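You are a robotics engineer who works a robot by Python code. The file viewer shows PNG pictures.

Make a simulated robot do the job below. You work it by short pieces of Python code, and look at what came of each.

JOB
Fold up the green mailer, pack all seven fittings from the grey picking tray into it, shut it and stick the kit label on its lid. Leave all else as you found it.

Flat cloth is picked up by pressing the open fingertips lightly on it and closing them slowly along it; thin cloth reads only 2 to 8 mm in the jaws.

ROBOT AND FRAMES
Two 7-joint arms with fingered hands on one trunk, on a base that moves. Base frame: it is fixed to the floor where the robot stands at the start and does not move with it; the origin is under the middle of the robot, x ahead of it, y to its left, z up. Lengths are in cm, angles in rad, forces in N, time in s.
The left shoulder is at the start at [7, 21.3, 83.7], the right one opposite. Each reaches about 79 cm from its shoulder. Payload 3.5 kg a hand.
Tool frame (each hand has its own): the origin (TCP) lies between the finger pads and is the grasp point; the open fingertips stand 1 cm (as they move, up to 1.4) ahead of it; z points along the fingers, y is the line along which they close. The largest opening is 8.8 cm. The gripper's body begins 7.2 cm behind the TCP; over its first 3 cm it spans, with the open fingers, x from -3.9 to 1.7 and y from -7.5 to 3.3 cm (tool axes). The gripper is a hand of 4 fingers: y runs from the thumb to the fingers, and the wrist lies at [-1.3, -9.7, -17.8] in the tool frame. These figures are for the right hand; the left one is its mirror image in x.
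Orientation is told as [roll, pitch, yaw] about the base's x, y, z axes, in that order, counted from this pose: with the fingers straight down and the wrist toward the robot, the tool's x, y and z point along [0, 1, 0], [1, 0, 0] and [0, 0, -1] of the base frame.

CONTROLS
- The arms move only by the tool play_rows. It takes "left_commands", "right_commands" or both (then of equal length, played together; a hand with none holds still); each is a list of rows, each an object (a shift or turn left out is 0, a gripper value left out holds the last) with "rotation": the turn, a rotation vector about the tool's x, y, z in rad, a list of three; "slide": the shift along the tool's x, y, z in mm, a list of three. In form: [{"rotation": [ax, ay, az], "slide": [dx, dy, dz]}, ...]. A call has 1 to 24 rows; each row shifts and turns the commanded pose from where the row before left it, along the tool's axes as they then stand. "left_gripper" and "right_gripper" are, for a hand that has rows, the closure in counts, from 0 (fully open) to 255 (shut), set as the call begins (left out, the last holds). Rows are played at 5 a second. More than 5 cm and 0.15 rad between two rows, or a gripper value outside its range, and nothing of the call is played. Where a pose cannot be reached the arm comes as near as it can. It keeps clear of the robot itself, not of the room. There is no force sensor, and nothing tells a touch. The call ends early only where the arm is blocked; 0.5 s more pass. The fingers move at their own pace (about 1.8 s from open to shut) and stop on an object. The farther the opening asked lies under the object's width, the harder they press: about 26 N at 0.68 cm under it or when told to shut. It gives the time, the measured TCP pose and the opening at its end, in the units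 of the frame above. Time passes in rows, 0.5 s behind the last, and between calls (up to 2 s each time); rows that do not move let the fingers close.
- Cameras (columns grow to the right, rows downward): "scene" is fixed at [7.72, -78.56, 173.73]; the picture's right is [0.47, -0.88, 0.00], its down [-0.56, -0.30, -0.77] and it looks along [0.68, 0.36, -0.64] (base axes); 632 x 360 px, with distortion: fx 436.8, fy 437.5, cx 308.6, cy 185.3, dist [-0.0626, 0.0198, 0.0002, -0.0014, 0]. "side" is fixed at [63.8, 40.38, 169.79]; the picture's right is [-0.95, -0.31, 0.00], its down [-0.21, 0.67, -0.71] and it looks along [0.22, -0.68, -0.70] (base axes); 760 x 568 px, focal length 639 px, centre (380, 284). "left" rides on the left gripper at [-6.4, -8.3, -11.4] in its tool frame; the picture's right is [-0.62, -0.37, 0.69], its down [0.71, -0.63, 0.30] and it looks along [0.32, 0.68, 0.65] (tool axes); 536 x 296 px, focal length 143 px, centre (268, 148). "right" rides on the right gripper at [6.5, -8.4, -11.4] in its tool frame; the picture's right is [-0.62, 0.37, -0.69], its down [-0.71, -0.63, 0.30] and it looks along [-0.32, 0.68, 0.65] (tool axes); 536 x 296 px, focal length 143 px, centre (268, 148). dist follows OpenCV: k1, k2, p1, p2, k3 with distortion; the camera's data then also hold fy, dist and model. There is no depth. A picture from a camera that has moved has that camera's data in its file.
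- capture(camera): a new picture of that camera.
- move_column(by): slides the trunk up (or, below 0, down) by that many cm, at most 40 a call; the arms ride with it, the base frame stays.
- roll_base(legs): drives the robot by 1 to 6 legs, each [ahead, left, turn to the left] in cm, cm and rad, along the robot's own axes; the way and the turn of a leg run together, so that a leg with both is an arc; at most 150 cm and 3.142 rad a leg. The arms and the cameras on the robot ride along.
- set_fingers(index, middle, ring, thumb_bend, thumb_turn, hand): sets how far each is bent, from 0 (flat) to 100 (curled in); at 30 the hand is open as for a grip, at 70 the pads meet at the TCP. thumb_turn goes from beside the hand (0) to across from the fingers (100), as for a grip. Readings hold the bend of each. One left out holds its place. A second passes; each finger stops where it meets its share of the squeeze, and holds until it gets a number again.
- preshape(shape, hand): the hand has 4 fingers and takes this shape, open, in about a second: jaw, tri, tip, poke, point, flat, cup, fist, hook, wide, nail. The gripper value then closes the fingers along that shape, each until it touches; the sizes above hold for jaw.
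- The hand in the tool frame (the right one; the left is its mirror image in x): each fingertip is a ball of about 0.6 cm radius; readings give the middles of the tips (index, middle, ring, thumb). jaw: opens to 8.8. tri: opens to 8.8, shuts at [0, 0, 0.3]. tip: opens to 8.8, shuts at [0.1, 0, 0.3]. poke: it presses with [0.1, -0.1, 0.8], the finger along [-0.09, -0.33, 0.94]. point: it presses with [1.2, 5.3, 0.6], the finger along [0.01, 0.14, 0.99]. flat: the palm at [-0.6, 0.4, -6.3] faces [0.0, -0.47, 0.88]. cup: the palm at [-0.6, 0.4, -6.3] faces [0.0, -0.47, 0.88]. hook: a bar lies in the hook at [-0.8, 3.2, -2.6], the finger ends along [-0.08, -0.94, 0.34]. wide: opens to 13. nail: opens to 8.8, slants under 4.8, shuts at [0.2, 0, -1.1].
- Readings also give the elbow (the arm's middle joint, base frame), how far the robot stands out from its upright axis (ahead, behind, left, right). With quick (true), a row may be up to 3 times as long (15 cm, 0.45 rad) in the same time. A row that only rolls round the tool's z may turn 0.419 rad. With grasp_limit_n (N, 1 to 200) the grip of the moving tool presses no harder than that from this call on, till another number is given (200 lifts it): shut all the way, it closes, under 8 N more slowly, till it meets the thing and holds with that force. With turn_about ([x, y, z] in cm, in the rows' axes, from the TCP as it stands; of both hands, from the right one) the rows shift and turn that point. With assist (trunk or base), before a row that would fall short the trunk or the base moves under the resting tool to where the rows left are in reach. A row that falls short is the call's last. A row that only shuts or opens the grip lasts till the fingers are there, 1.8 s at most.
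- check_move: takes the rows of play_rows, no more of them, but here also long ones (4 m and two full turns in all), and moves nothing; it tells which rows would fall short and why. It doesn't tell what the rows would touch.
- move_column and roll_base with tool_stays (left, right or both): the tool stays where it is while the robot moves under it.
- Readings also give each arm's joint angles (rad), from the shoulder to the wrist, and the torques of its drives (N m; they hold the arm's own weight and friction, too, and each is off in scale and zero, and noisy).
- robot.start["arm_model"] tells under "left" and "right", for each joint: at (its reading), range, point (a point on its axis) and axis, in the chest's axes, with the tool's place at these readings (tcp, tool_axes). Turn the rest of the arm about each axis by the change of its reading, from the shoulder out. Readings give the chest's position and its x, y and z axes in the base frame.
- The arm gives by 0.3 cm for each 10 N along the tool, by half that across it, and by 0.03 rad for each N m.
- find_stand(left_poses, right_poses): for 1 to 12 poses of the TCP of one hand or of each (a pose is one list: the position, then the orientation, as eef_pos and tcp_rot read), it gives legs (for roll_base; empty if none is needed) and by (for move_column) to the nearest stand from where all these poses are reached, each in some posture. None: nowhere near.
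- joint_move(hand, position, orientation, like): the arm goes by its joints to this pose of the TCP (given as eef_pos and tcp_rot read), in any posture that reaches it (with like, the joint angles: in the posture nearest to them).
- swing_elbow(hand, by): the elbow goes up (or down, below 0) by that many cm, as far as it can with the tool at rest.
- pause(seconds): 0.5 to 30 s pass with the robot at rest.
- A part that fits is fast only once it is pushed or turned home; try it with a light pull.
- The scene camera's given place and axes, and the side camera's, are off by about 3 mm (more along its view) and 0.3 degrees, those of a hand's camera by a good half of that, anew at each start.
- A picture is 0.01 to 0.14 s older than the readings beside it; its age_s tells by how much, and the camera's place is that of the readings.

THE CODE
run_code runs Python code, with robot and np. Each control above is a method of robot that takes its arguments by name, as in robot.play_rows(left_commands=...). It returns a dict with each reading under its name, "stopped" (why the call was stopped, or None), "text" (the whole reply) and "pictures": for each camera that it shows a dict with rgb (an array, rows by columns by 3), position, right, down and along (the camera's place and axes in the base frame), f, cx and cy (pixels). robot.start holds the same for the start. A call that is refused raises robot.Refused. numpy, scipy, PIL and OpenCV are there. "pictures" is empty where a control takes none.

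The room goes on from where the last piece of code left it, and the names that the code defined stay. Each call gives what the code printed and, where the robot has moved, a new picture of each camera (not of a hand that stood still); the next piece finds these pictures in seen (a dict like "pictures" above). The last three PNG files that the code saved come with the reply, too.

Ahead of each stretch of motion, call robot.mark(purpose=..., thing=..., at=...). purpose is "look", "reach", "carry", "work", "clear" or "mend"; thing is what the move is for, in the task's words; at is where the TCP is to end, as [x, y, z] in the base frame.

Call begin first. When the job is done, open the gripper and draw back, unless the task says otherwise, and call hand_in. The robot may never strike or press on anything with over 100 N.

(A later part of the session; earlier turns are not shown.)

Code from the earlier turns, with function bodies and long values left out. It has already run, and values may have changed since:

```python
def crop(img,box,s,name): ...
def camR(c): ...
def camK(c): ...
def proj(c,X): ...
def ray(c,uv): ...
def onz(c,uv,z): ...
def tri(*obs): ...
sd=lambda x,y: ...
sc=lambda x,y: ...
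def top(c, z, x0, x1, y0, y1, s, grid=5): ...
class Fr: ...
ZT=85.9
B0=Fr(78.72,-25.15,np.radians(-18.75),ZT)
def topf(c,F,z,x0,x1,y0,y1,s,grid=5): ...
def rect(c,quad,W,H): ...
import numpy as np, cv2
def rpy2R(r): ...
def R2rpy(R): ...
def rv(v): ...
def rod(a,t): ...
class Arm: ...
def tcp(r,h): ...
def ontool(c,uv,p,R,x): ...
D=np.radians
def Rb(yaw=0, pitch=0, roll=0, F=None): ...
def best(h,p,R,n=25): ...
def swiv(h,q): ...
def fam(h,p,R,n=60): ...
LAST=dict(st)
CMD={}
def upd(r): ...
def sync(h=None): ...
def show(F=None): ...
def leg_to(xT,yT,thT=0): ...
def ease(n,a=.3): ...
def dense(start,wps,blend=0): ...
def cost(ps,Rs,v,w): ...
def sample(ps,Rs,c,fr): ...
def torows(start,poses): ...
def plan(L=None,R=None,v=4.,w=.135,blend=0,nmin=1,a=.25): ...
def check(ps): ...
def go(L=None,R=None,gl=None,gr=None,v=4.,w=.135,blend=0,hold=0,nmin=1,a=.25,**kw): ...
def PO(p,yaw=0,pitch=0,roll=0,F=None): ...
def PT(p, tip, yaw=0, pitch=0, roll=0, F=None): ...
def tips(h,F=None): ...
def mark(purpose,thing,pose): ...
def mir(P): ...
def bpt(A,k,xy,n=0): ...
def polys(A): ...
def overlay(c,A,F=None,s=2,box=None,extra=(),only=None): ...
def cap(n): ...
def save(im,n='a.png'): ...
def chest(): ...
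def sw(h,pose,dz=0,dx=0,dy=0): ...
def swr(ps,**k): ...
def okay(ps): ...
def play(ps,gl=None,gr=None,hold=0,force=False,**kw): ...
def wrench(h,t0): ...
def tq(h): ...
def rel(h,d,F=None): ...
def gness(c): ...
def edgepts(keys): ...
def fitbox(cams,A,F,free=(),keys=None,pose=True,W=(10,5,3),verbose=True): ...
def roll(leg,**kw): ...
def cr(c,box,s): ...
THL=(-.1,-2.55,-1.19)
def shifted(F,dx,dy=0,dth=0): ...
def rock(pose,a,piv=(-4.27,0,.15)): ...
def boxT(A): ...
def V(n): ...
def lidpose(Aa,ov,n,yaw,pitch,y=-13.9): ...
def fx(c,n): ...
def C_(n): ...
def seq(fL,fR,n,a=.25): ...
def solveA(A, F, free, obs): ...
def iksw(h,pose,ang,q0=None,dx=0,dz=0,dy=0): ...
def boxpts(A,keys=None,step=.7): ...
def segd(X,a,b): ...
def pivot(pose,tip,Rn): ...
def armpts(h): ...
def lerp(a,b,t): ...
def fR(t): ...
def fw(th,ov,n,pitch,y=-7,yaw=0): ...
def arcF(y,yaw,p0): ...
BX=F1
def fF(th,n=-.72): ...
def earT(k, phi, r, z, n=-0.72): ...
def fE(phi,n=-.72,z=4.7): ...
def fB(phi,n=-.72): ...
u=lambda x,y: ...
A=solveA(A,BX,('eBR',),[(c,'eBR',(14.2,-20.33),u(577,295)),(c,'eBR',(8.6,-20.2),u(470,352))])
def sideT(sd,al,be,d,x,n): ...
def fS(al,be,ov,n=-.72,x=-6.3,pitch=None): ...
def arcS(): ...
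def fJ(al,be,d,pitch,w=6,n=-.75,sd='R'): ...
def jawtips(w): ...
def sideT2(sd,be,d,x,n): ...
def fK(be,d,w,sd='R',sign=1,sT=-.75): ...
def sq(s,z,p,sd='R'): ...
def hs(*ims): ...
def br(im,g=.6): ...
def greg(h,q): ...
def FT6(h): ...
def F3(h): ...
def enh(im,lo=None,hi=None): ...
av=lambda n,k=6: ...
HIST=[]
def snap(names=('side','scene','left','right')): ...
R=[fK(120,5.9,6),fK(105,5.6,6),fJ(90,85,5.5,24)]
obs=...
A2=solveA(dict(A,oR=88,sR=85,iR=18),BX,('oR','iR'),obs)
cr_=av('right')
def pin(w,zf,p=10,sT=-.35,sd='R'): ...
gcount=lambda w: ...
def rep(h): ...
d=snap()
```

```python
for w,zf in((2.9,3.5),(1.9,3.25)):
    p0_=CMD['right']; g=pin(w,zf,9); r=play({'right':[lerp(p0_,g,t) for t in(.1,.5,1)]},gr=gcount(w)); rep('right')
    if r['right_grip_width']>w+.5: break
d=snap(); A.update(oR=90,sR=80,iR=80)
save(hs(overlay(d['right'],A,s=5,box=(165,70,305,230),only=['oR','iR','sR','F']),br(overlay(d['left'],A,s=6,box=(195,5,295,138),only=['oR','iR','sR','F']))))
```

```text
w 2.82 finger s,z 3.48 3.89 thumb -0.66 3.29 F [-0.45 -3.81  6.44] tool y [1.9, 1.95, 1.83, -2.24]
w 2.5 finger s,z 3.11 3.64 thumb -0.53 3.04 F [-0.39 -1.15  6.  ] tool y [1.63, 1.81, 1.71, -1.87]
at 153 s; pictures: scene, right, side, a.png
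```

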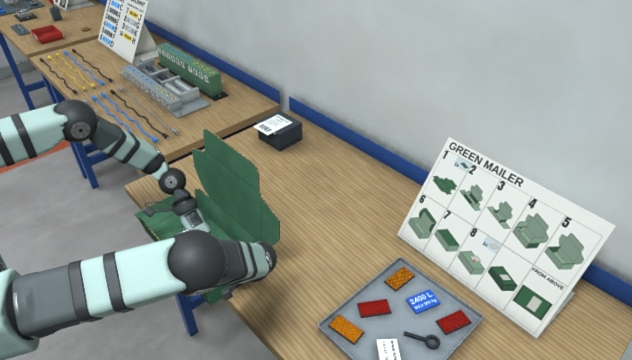

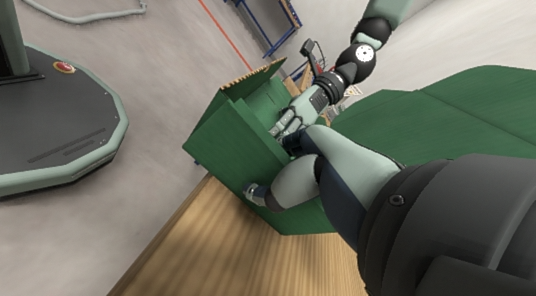

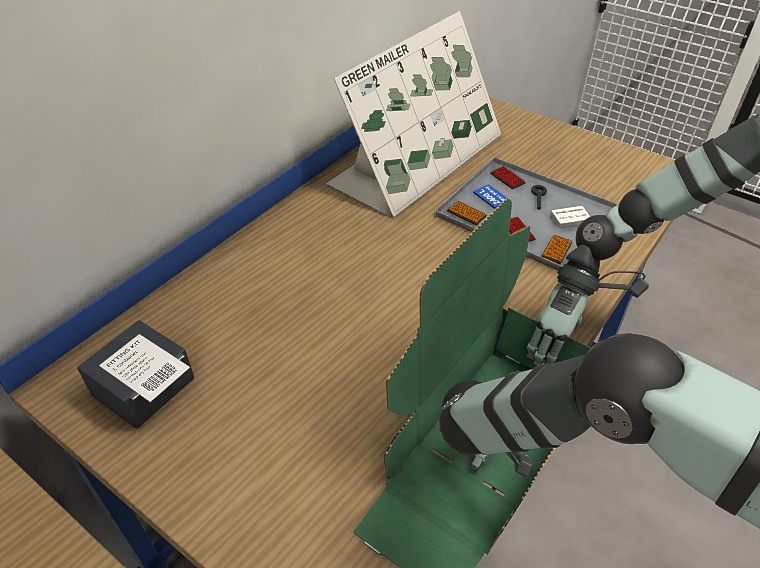

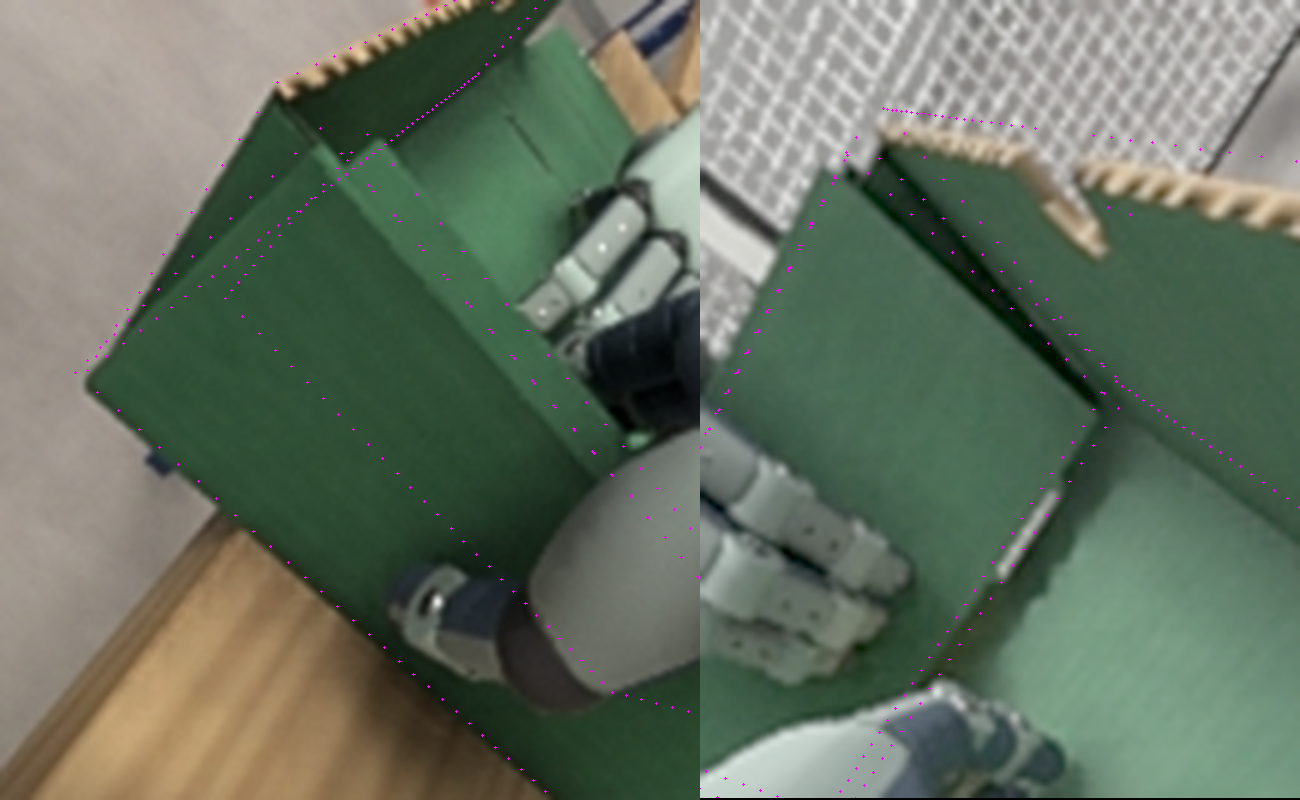

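```python
p0_=CMD['right']; g=pin(1.2,3.1,6); r=play({'right':[lerp(p0_,g,t) for t in(.1,.4,.7,1)]},gr=255,hold=3); rep('right'); show(BX)
d=snap(); A.update(oR=90,sR=88,iR=88)
save(hs(overlay(d['right'],A,s=5,box=(165,70,305,230),only=['oR','iR','sR','F']),br(overlay(d['left'],None,s=6,box=(195,5,295,138)))))
```

```text
w 2.33 finger s,z 2.99 3.53 thumb -0.56 3.23 F [-0.61  3.26  6.83] tool y [1.74, 1.77, 1.71, -1.78]
l [-0.54  4.07 -0.25] rpy [  0.6  -0.2 -90.4] w 12.98  err [ 0.06 -0.32  1.  ] [-2.7 -0.6  0. ] q [ 1.68 -0.1  -0.05  1.16 -0.76 -0.34 -1.17]
r [ -0.96 -11.59   3.59] rpy [-0.3 -6.3 90.4] w 2.33  err [-0.06  0.34  0.29] [ 0.3 -0.3  0.4] q [ 1.75  0.46  0.5   1.41 -0.18 -0.58 -1.77]
 base [-69.78  -0.33] 0.9 chest 39.7 stopped None t 155.0
at 155 s; pictures: scene, side, a.png
```

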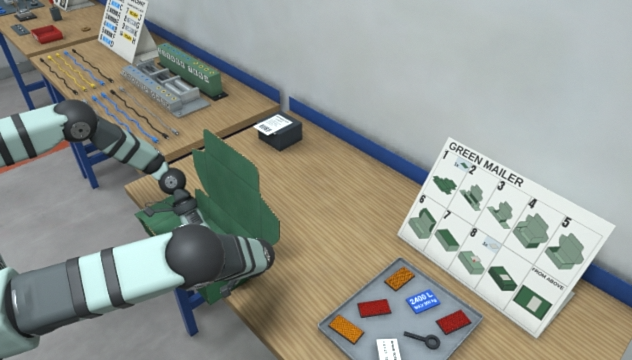

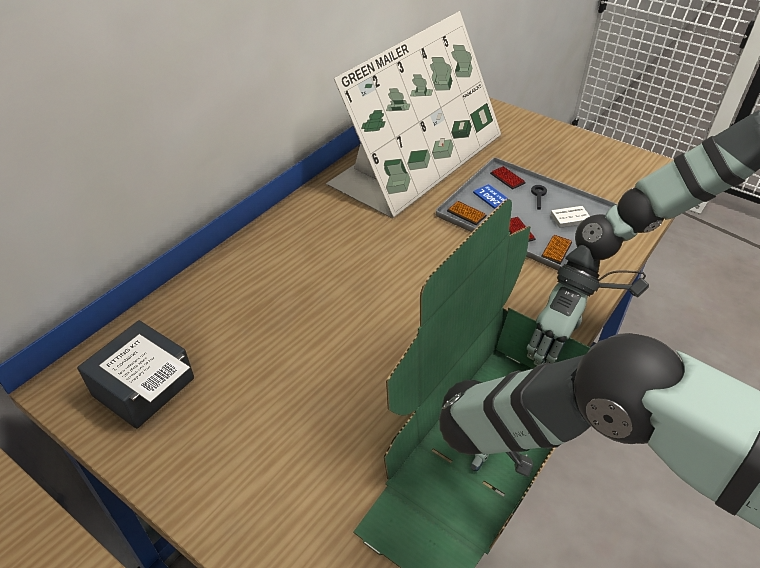

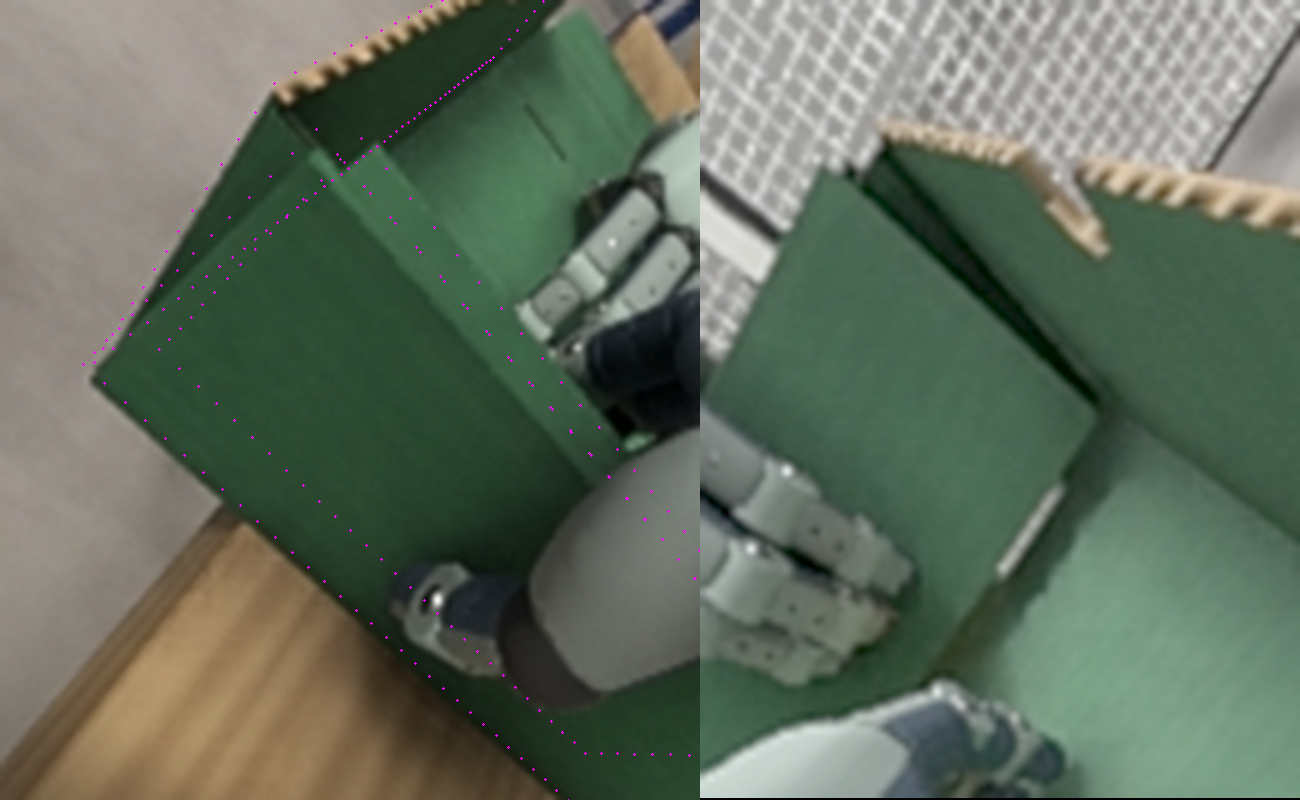

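```python
cl=av('left'); cs_=av('side')
A3=dict(A,oR=90,sR=81,iR=81)
save(hs(br(cr(cl,(225,55,285,125),12),.55),br(cr(cs_,(485,295,565,375),10.5),.5)),'a.png')
save(hs(br(overlay(cl,A3,s=12,box=(225,55,285,125),only=['iR','base'],extra=[(-6,-12.21,.28),(-2.6,-12.21,.28)]),.55),br(overlay(cs_,A3,s=10.5,box=(485,295,565,375),only=['iR','base','B'],extra=[(6,-12.21,.28),(2.6,-12.21,.28)]),.5)),'b.png')
```

```text
at 155 s; pictures: a.png, b.png
```

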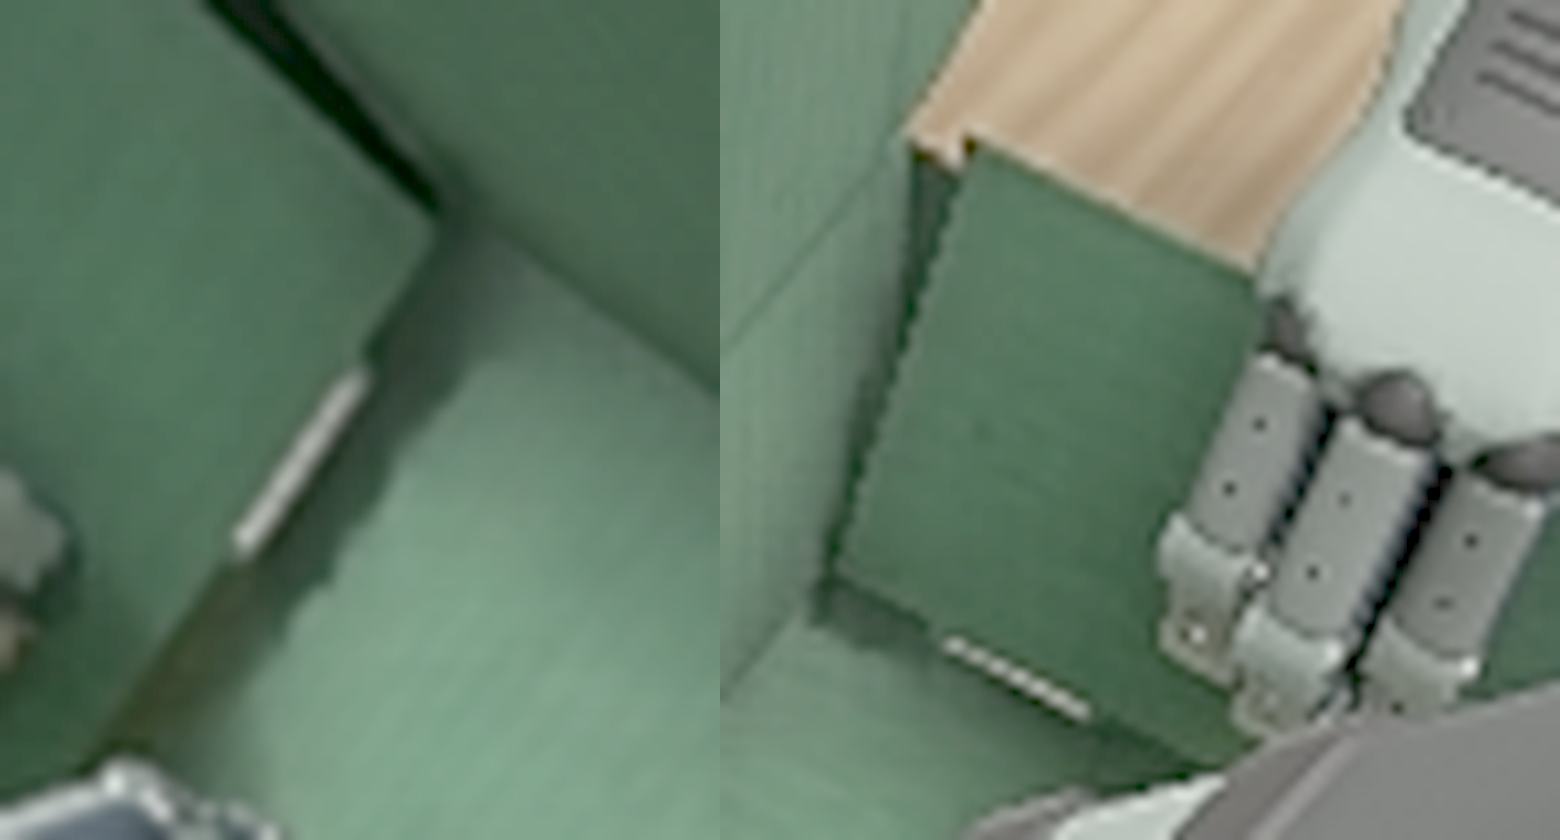

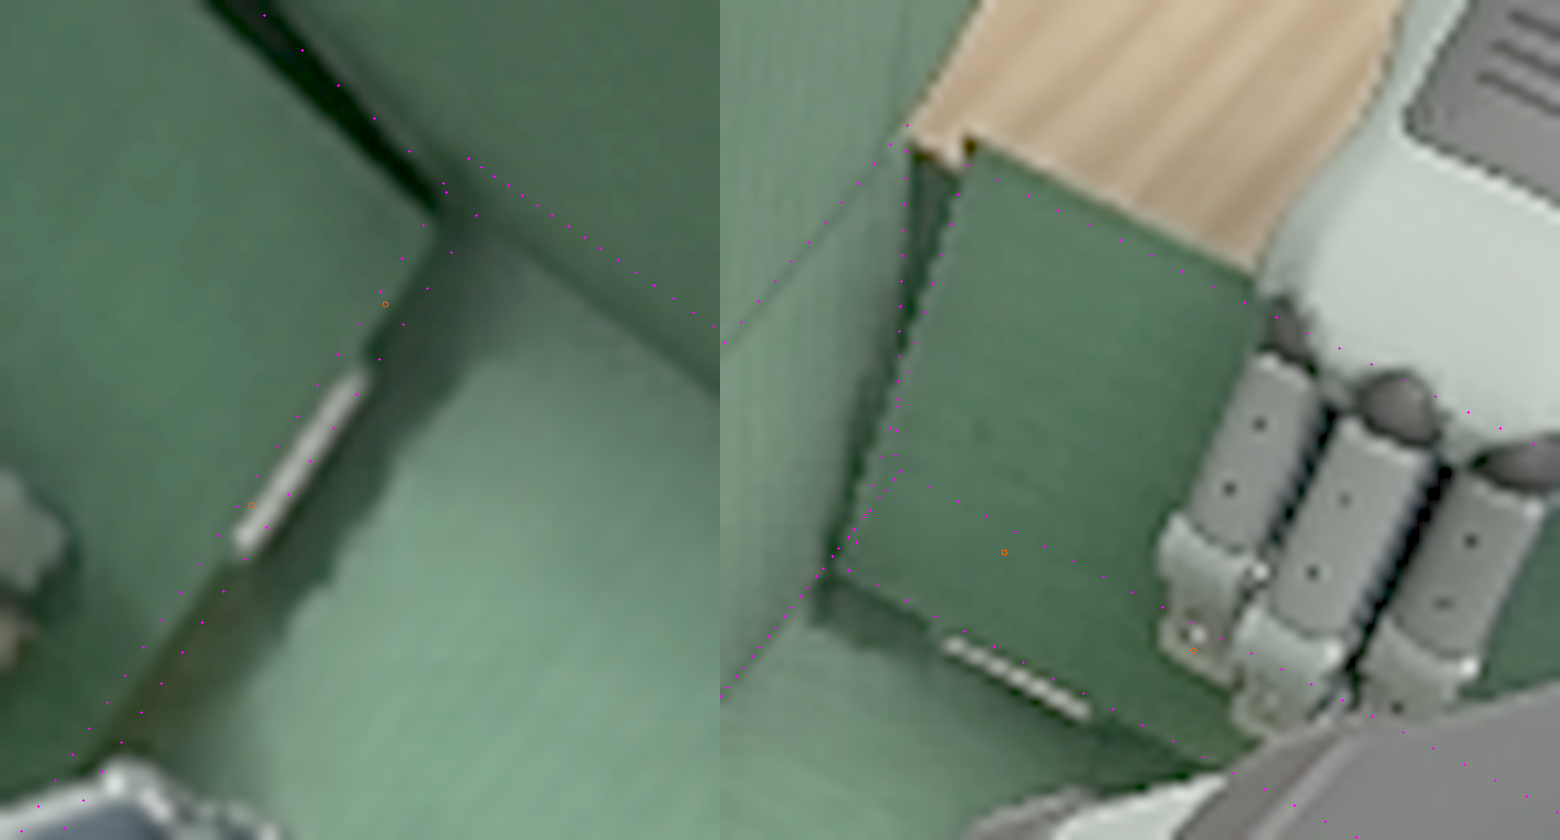

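```python
Fq,Aq=fitbox([cs_,C_('scene')],A3,BX,free=('B','lid'),keys=['B','lid','tuck','dL','dR','eBL','oL','iL'],W=(6,4,3))
A.update(B=Aq['B'],lid=Aq['lid'],F=85,oR=90,sR=81,iR=81,eFR=90,eBR=91)
IOL=(-.03,4.85,.22)
def fEL(k,phi,n=-.72):
    if k=='eFL': return PT(earT(k,phi,6.2,2.4,n),IOL,-30-50*min(1,phi/120),8)
    return PT(earT(k,phi,5.6+.6*min(1,phi/60),2.4,n),IOL,-60-5*phi/135,8)
mark('reach','green mailer front left ear',fEL('eFL',0,-2))
r=go(L=[rel('left',(0,0,4)),PO((-1,8,9),-85)],v=2.5,blend=1)
r=upd(robot.preshape(shape='nail',hand='left')); sync('left'); rep('right')
L=[PT((-7,16,11.5),IOL,-45,6),PT((-11.3,18.8,8),IOL,-32,8),fEL('eFL',0,-2.4)]
ps=plan(L=L,v=2.5,blend=1.2); print(okay(ps),swr(ps),okay(plan(L=L+[fEL('eFL',p) for p in np.linspace(0,133,10)])))
r=play(ps,gl=0); show(BX); print(tips('left')[[0,3]])
d=snap(); Fq,Aq=fitbox([d['side'],d['scene'],d['left']],A,BX,free=('B',),keys=['B','lid','tuck','dL','dR','eBL','oL','iL'],W=(6,4,3))
save(overlay(d['left'],A,Fq,s=2.6))
```

```text
fit [-17.94  -0.05] -0.48 {'B': np.float64(83.2), 'lid': np.float64(4.0)} n [164, 115] med 0.083
w 2.42 finger s,z 3.03 3.59 thumb -0.58 3.23 F [-1.58  2.88  7.96] tool y [1.7, 1.85, 1.71, -1.78]
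(True, 'every row is in reach') {'left': (np.float64(26.9), np.float64(45.4))} (True, 'every row is in reach')
l [-14.95  21.13   1.89] rpy [  0.   -7.9 -30. ] w 8.81  err [ 0.02 -0.09 -0.03] [0.  0.1 0. ] q [ 1.79  0.49 -0.21  2.21 -1.01  0.63 -1.6 ]
r [ -0.83 -11.63   3.59] rpy [-0.1 -6.  90.6] w 2.42  err [0.07 0.29 0.29] [ 0.  -0.1  0.6] q [ 1.73  0.46  0.49  1.39 -0.19 -0.58 -1.78]
 base [-69.79  -0.33] 0.9 chest 40.5 stopped None t 162.2
[[-10.7   18.63   2.35]
 [-19.21  23.62   1.04]]
fit [-17.76  -0.09] -0.87 {'B': np.float64(83.3)} n [167, 142, 14] med 0.108
at 162 s; pictures: scene, left, side, a.png
```

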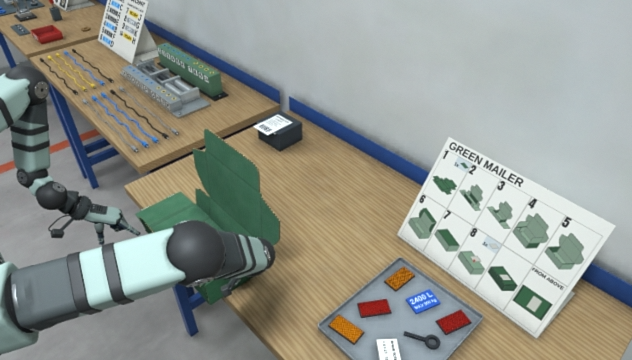

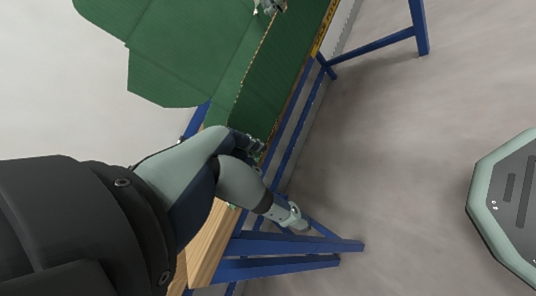

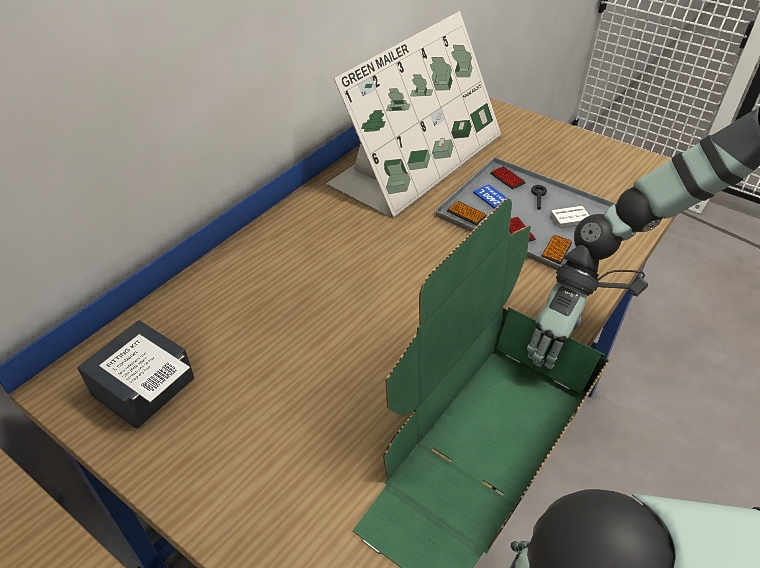

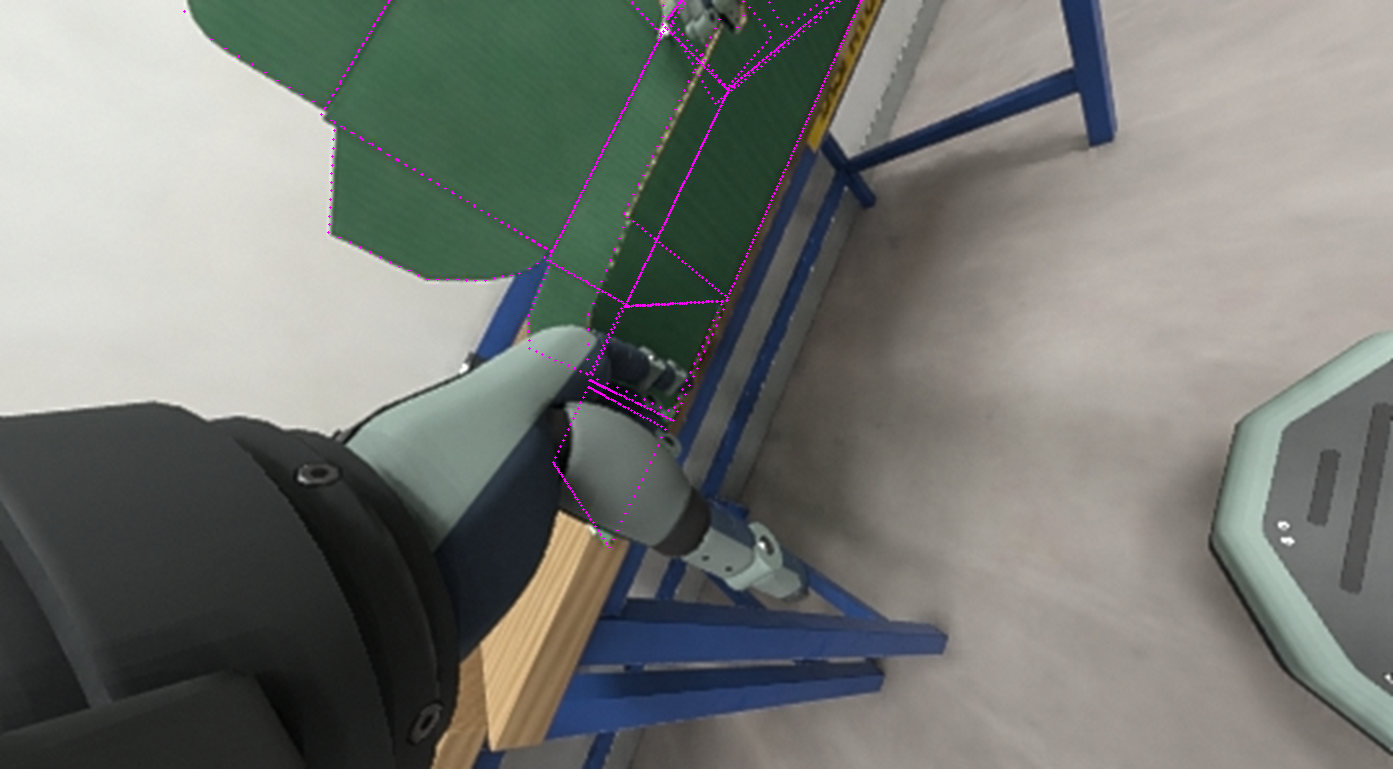

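```python
KF=['B','lid','tuck','dL','dR','eBL','oL','iL']
Fq,Aq=fitbox([d['side']],A,BX,free=('B',),keys=KF,W=(6,4,3)); fitbox([d['scene']],A,BX,free=('B',),keys=KF,W=(6,4,3))
cs_=av('side')
save(hs(br(cr(cs_,(485,295,625,415),6.5),.55),overlay(cs_,A,Fq,s=3.2,box=(400,324,620,568))))
```

```text
fit [-17.85  -0.09] -0.5 {'B': np.float64(83.2)} n [159] med 0.039
fit [-17.91  -0.08] -1.45 {'B': np.float64(83.0)} n [140] med 0.057
at 162 s; pictures: a.png
```

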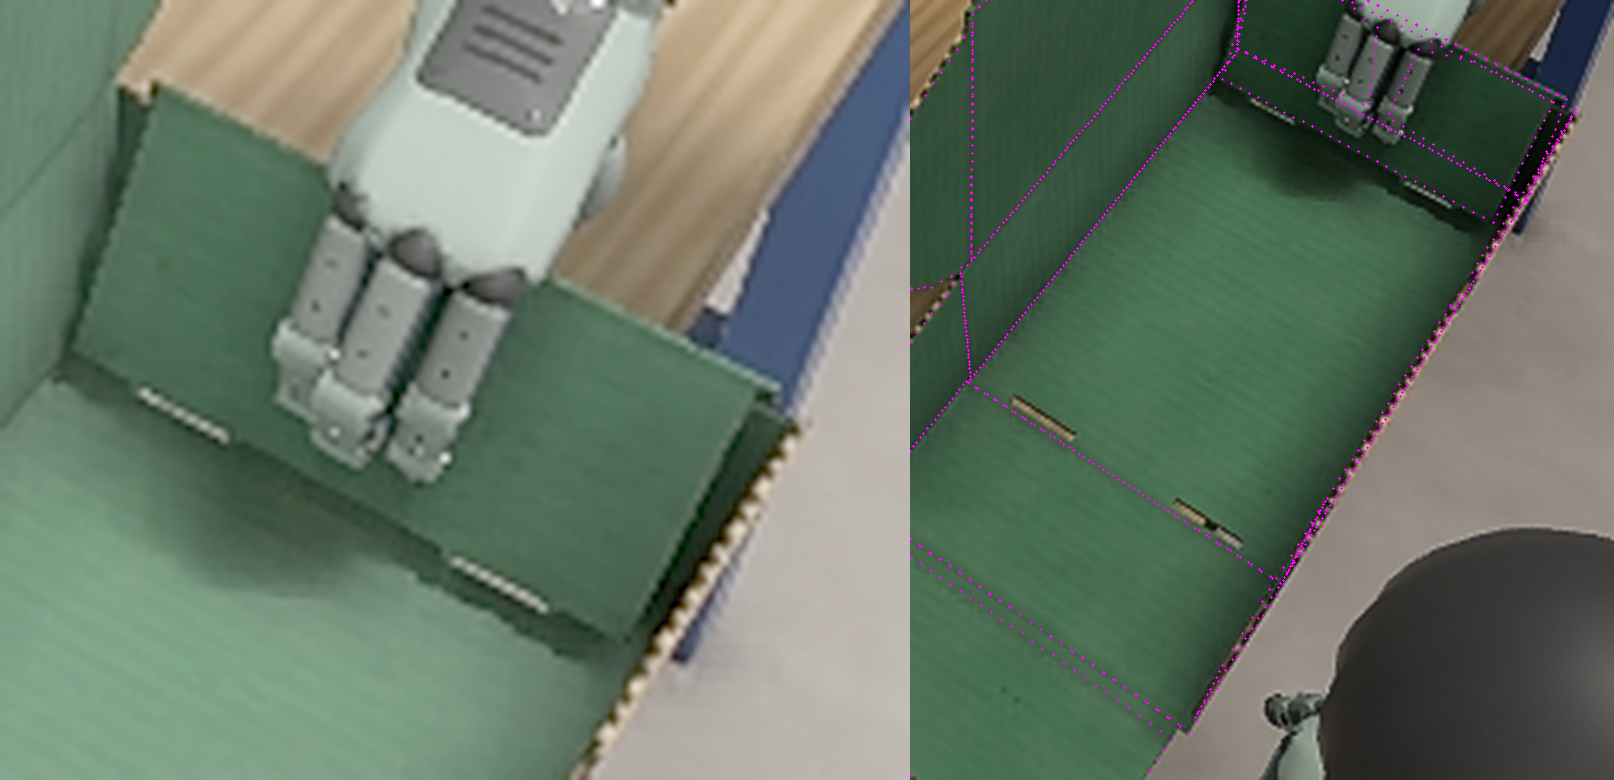

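```python
o=B0.w([-17.85,-.09,0]); BX=Fr(o[0],o[1],B0.th+D(-.65),ZT); sync('left')
L=[fEL('eFL',p) for p in np.linspace(0,132,16)]
mark('work','green mailer front left ear',L[-1])
r=go(L=L,v=1.4,hold=3); print(tips('left')[0]); d1=snap(('side','left'))
r=play(seq(lambda t:fEL('eFL',132-57*t),None,7)); show(BX); rep('right')
d=snap(); A['eFL']=87
Fq,Aq=fitbox([d['side'],d['scene']],A,BX,free=('B',),keys=KF,W=(6,4,3))
on=['F','eFL','base']
save(hs(overlay(d['left'],A,Fq,s=3,box=(160,10,440,266),only=on),overlay(d1['left'],dict(A,eFL=132),Fq,s=3,box=(160,10,440,266),only=on)))
```

```text
[-3.15  8.88  3.15]
l [-5.01 19.28  2.67] rpy [ -0.3  -8.1 -61.1] w 8.61  err [-0.08  0.15  0.03] [-0.3  0.2  0.1] q [ 1.85  0.29 -0.2   1.68 -0.9   0.01 -1.34]
r [ -0.8  -11.61   3.62] rpy [-0.1 -5.9 90.6] w 2.39  err [0.06 0.2  0.32] [-0.1 -0.1  0.2] q [ 1.73  0.46  0.49  1.4  -0.18 -0.58 -1.78]
 base [-69.78  -0.34] 0.9 chest 40.5 stopped None t 168.0
w 2.39 finger s,z 2.92 3.65 thumb -0.58 3.27 F [-0.53 -0.28  6.62] tool y [1.67, 1.73, 1.53, -1.78]
fit [-17.6   -0.28] -2.55 {'B': np.float64(82.2)} n [155, 135] med 0.1
at 168 s; pictures: scene, left, side, a.png
```

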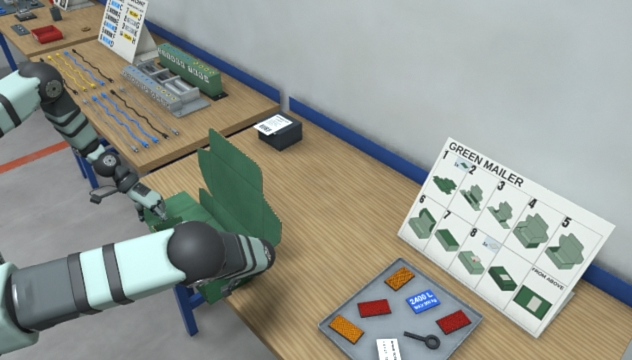

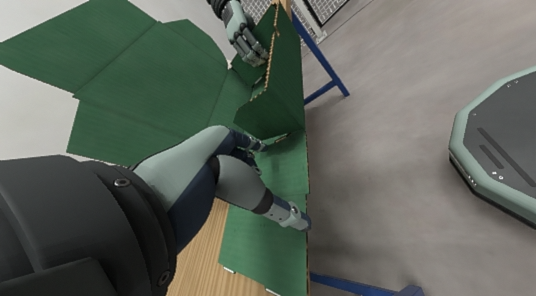

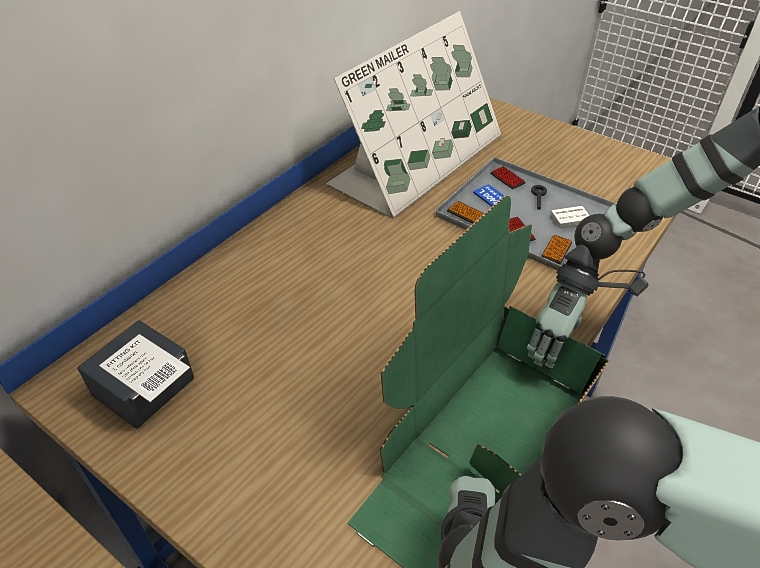

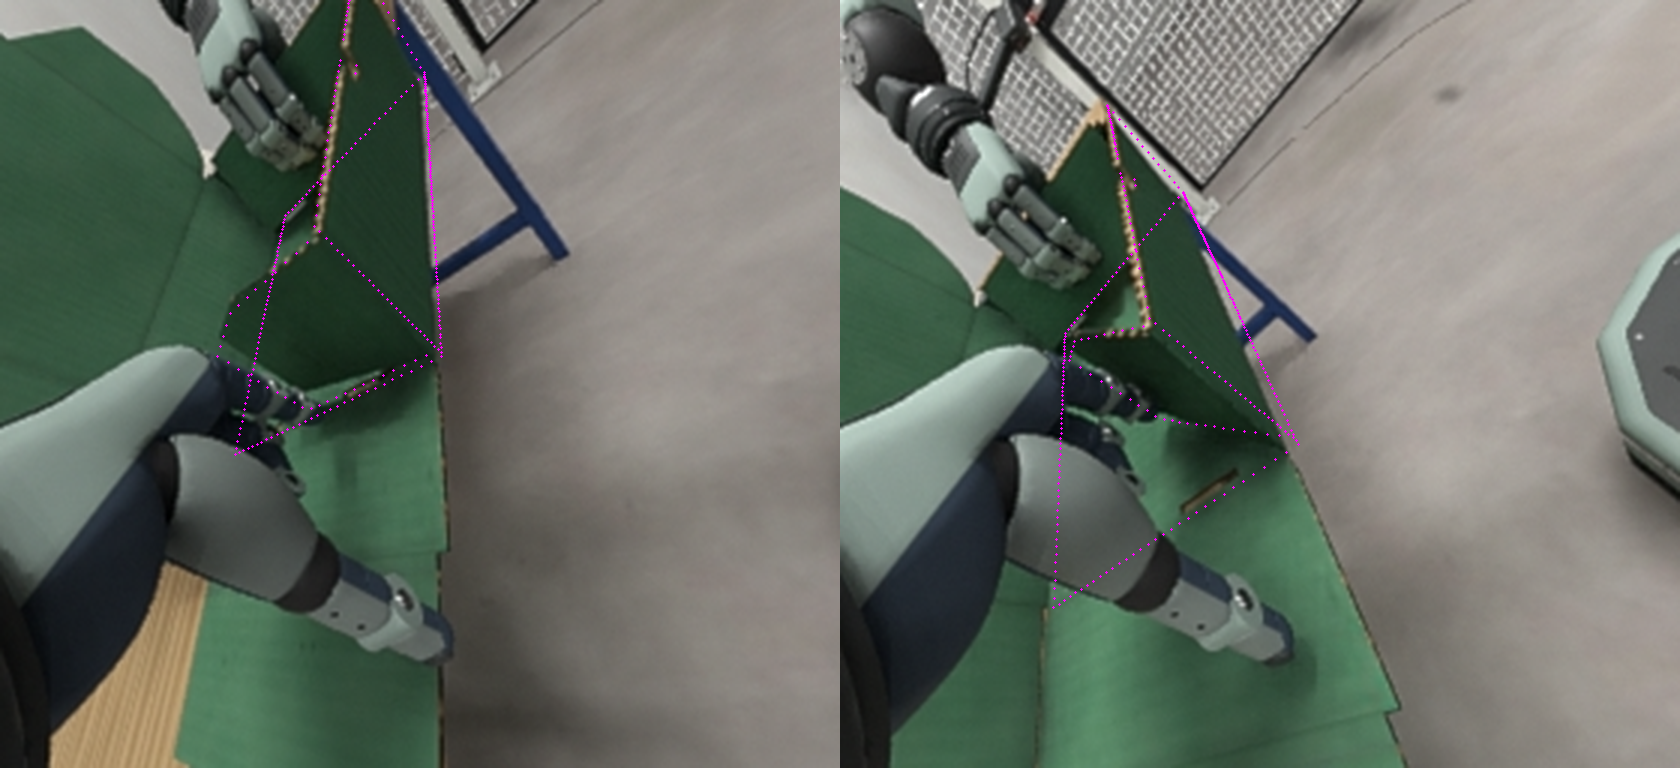

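```python
BX=Fq; A['B']=82.5
A=solveA(A,BX,('eFL',),[(d['left'],'eFL',(-8.6,20.2),(160+303/3,10+390/3))]); sync('left')
L=[PT((3,22,4),IOL,-60,8),PT((11.8,23.5,3.6),IOL,-60,8),PT((11.6,18.8,2.7),IOL,-60,8)]
mark('reach','green mailer back left ear',L[-1])
ps=plan(L=L,v=2.3,blend=1.0); print(okay(ps),swr(ps)); r=play(ps); print(tips('left')[[0,3]])
L=[fEL('eBL',p) for p in np.linspace(0,128,16)]
mark('work','green mailer back left ear',L[-1])
r=go(L=L,v=1.4,hold=3,blend=.4); print(tips('left')[0]); d1=snap(('side','left','scene'))
r=play(seq(lambda t:fEL('eBL',128-55*t),None,7)); show(BX); rep('right')
d=snap(); A['eBL']=87; KF=['lid','tuck','dL','dR','oL','iL']
Fq,Aq=fitbox([d['side'],d['scene']],A,BX,free=('B',),keys=KF,W=(8,4,3)); A['B']=Aq['B']
on=['F','eFL','base','eBL','B']
save(hs(overlay(d['left'],A,Fq,s=3,box=(160,10,440,266),only=on),overlay(d['side'],A,Fq,s=4,box=(370,376,570,568),only=on)))
```

```text
{'eFL': 95.2} res [2.2 0.4]
(True, 'every row is in reach') {'left': (np.float64(42.9), np.float64(57.6))}
[[11.69 18.87  2.86]
 [ 6.85 27.34  1.61]]
[ 2.64 10.34  2.79]
l [ 0.6  19.31  2.87] rpy [  0.1  -7.9 -62.8] w 8.06  err [-0.06 -0.08  0.  ] [ 0.1 -0.  -0. ] q [ 1.73  0.17 -0.3   1.28 -1.04 -0.09 -1.04]
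r [ -0.63 -11.46   3.6 ] rpy [-0.2 -5.9 92.5] w 2.33  err [0.1 0.2 0.3] [-0.1 -0.2  0.2] q [ 1.74  0.46  0.49  1.4  -0.18 -0.58 -1.78]
 base [-69.78  -0.34] 0.9 chest 40.4 stopped None t 179.2
w 2.33 finger s,z 3.08 3.59 thumb -0.43 3.25 F [0.42 0.01 6.22] tool y [1.61, 1.71, 1.62, -1.78]
fit [-17.99  -0.22] -0.53 {'B': np.float64(82.3)} n [129, 121] med 0.068
at 180 s; pictures: scene, left, side, a.png
```

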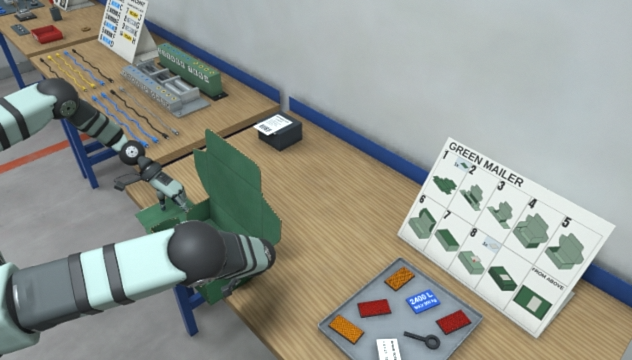

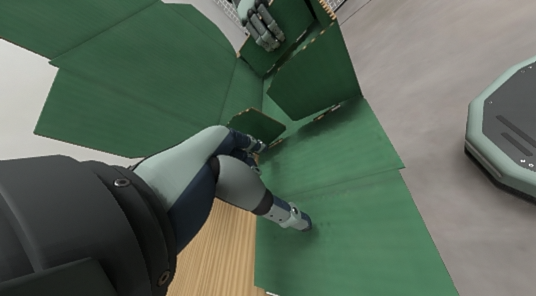

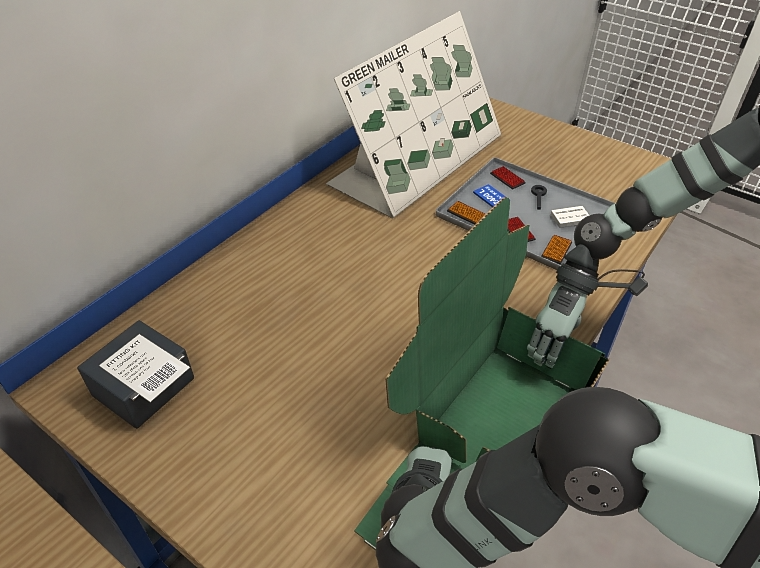

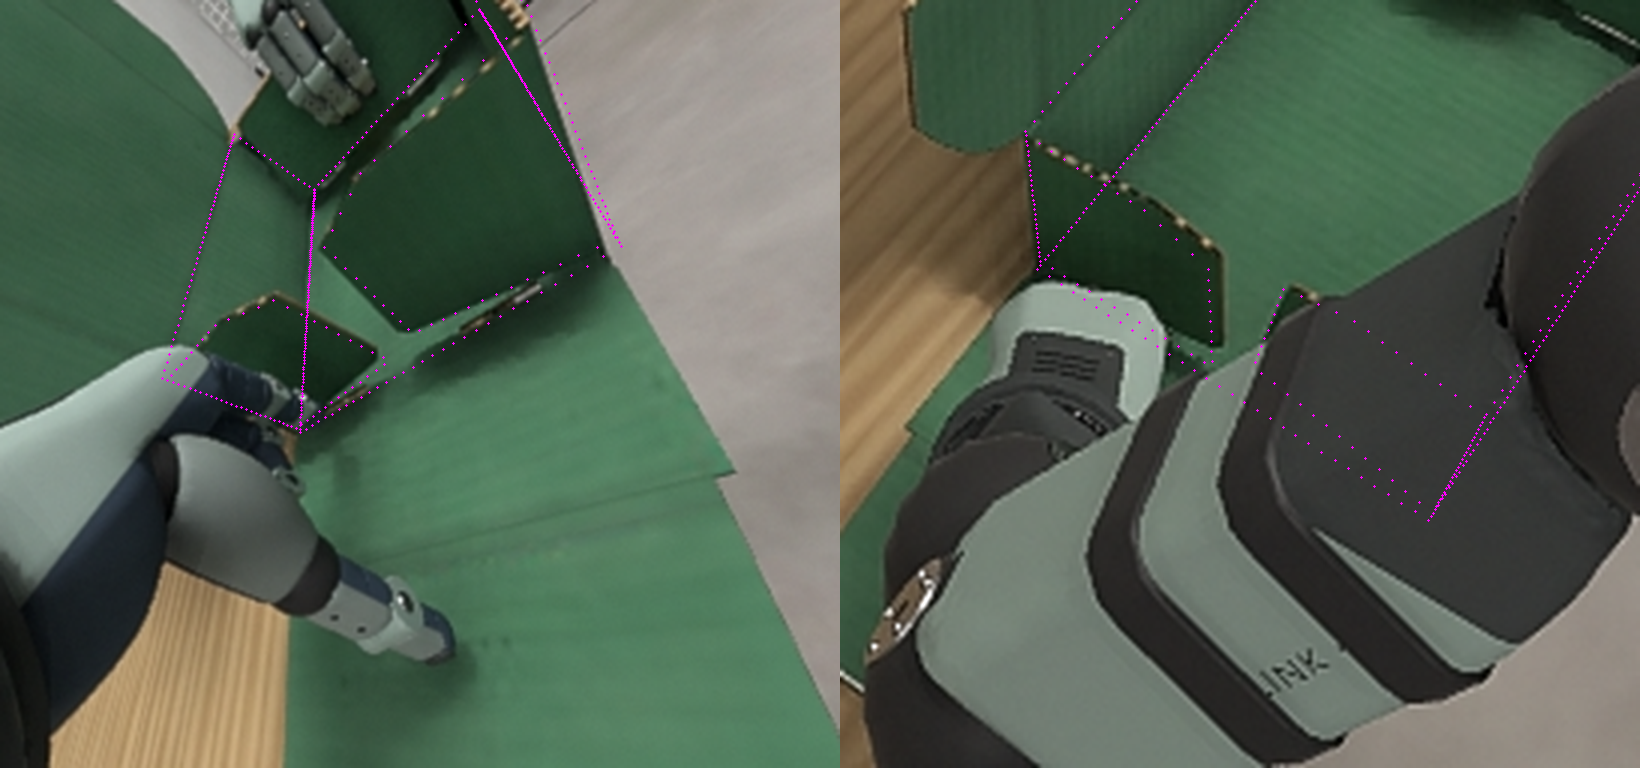

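```python
BX=Fq; A.update(eBL=90); sync('left')
def fwL(th,n=-.72,y=1.5+2): return PT(bpt({'F':th},'F',(-14.5,y),n),THL,-12,0)
L=[PT((2,16.5,11),IOL,-55,4),PT((-10.5,5,11),THL,-20,0),fwL(85,-1.8)]
mark('mend','green mailer front wall',fwL(92))
ps=plan(L=L,v=2.5,blend=1.3); n=len(ps['left']); p0_=CMD['right']; g=(p0_[0]+BX.R@[0,.65,.1],p0_[1])
ps['right']=[lerp(p0_,g,min(1,(i+1)/3)) for i in range(n)]
print(okay(ps),swr(ps)); r=play(ps,gl=140,gr=gcount(3.2)); rep('right'); print(tips('left')[[0,3]])
r=go(L=[fwL(94)],v=.6,hold=2); print(tips('left')[3],F3('left')); d1=snap()
r=go(L=[fwL(82)],v=.8); d=snap(); rep('right')
Fq,Aq=fitbox([d['side'],d['scene']],A,BX,free=('B',),keys=KF,W=(8,4,3))
save(hs(overlay(d1['right'],dict(A,F=91),Fq,s=4,box=(160,30,330,200),only=['F','oR']),overlay(d['right'],dict(A,F=88),Fq,s=4,box=(160,30,330,200),only=['F','oR'])))
```

```text
(True, 'every row is in reach') {'left': (np.float64(33.2), np.float64(47.8)), 'right': (np.float64(48.8), np.float64(48.9))}
w 2.5 finger s,z 3.71 3.33 thumb -0.17 2.89 F [ 0.17  1.93 -0.83] tool y [1.86, 1.96, 1.8, -1.94]
[[ -5.59   2.46   6.09]
 [-10.64   3.61   6.24]]
[-8.42  3.55  6.46] [-1.18  0.24  1.86]
w 2.5 finger s,z 3.7 3.35 thumb -0.18 2.91 F [0.13 1.15 0.23] tool y [1.86, 1.96, 1.8, -1.94]
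fit [-17.6    0.41] -2.94 {'B': np.float64(82.4)} n [146, 143] med 0.08
at 189 s; pictures: scene, right, left, side, a.png
```

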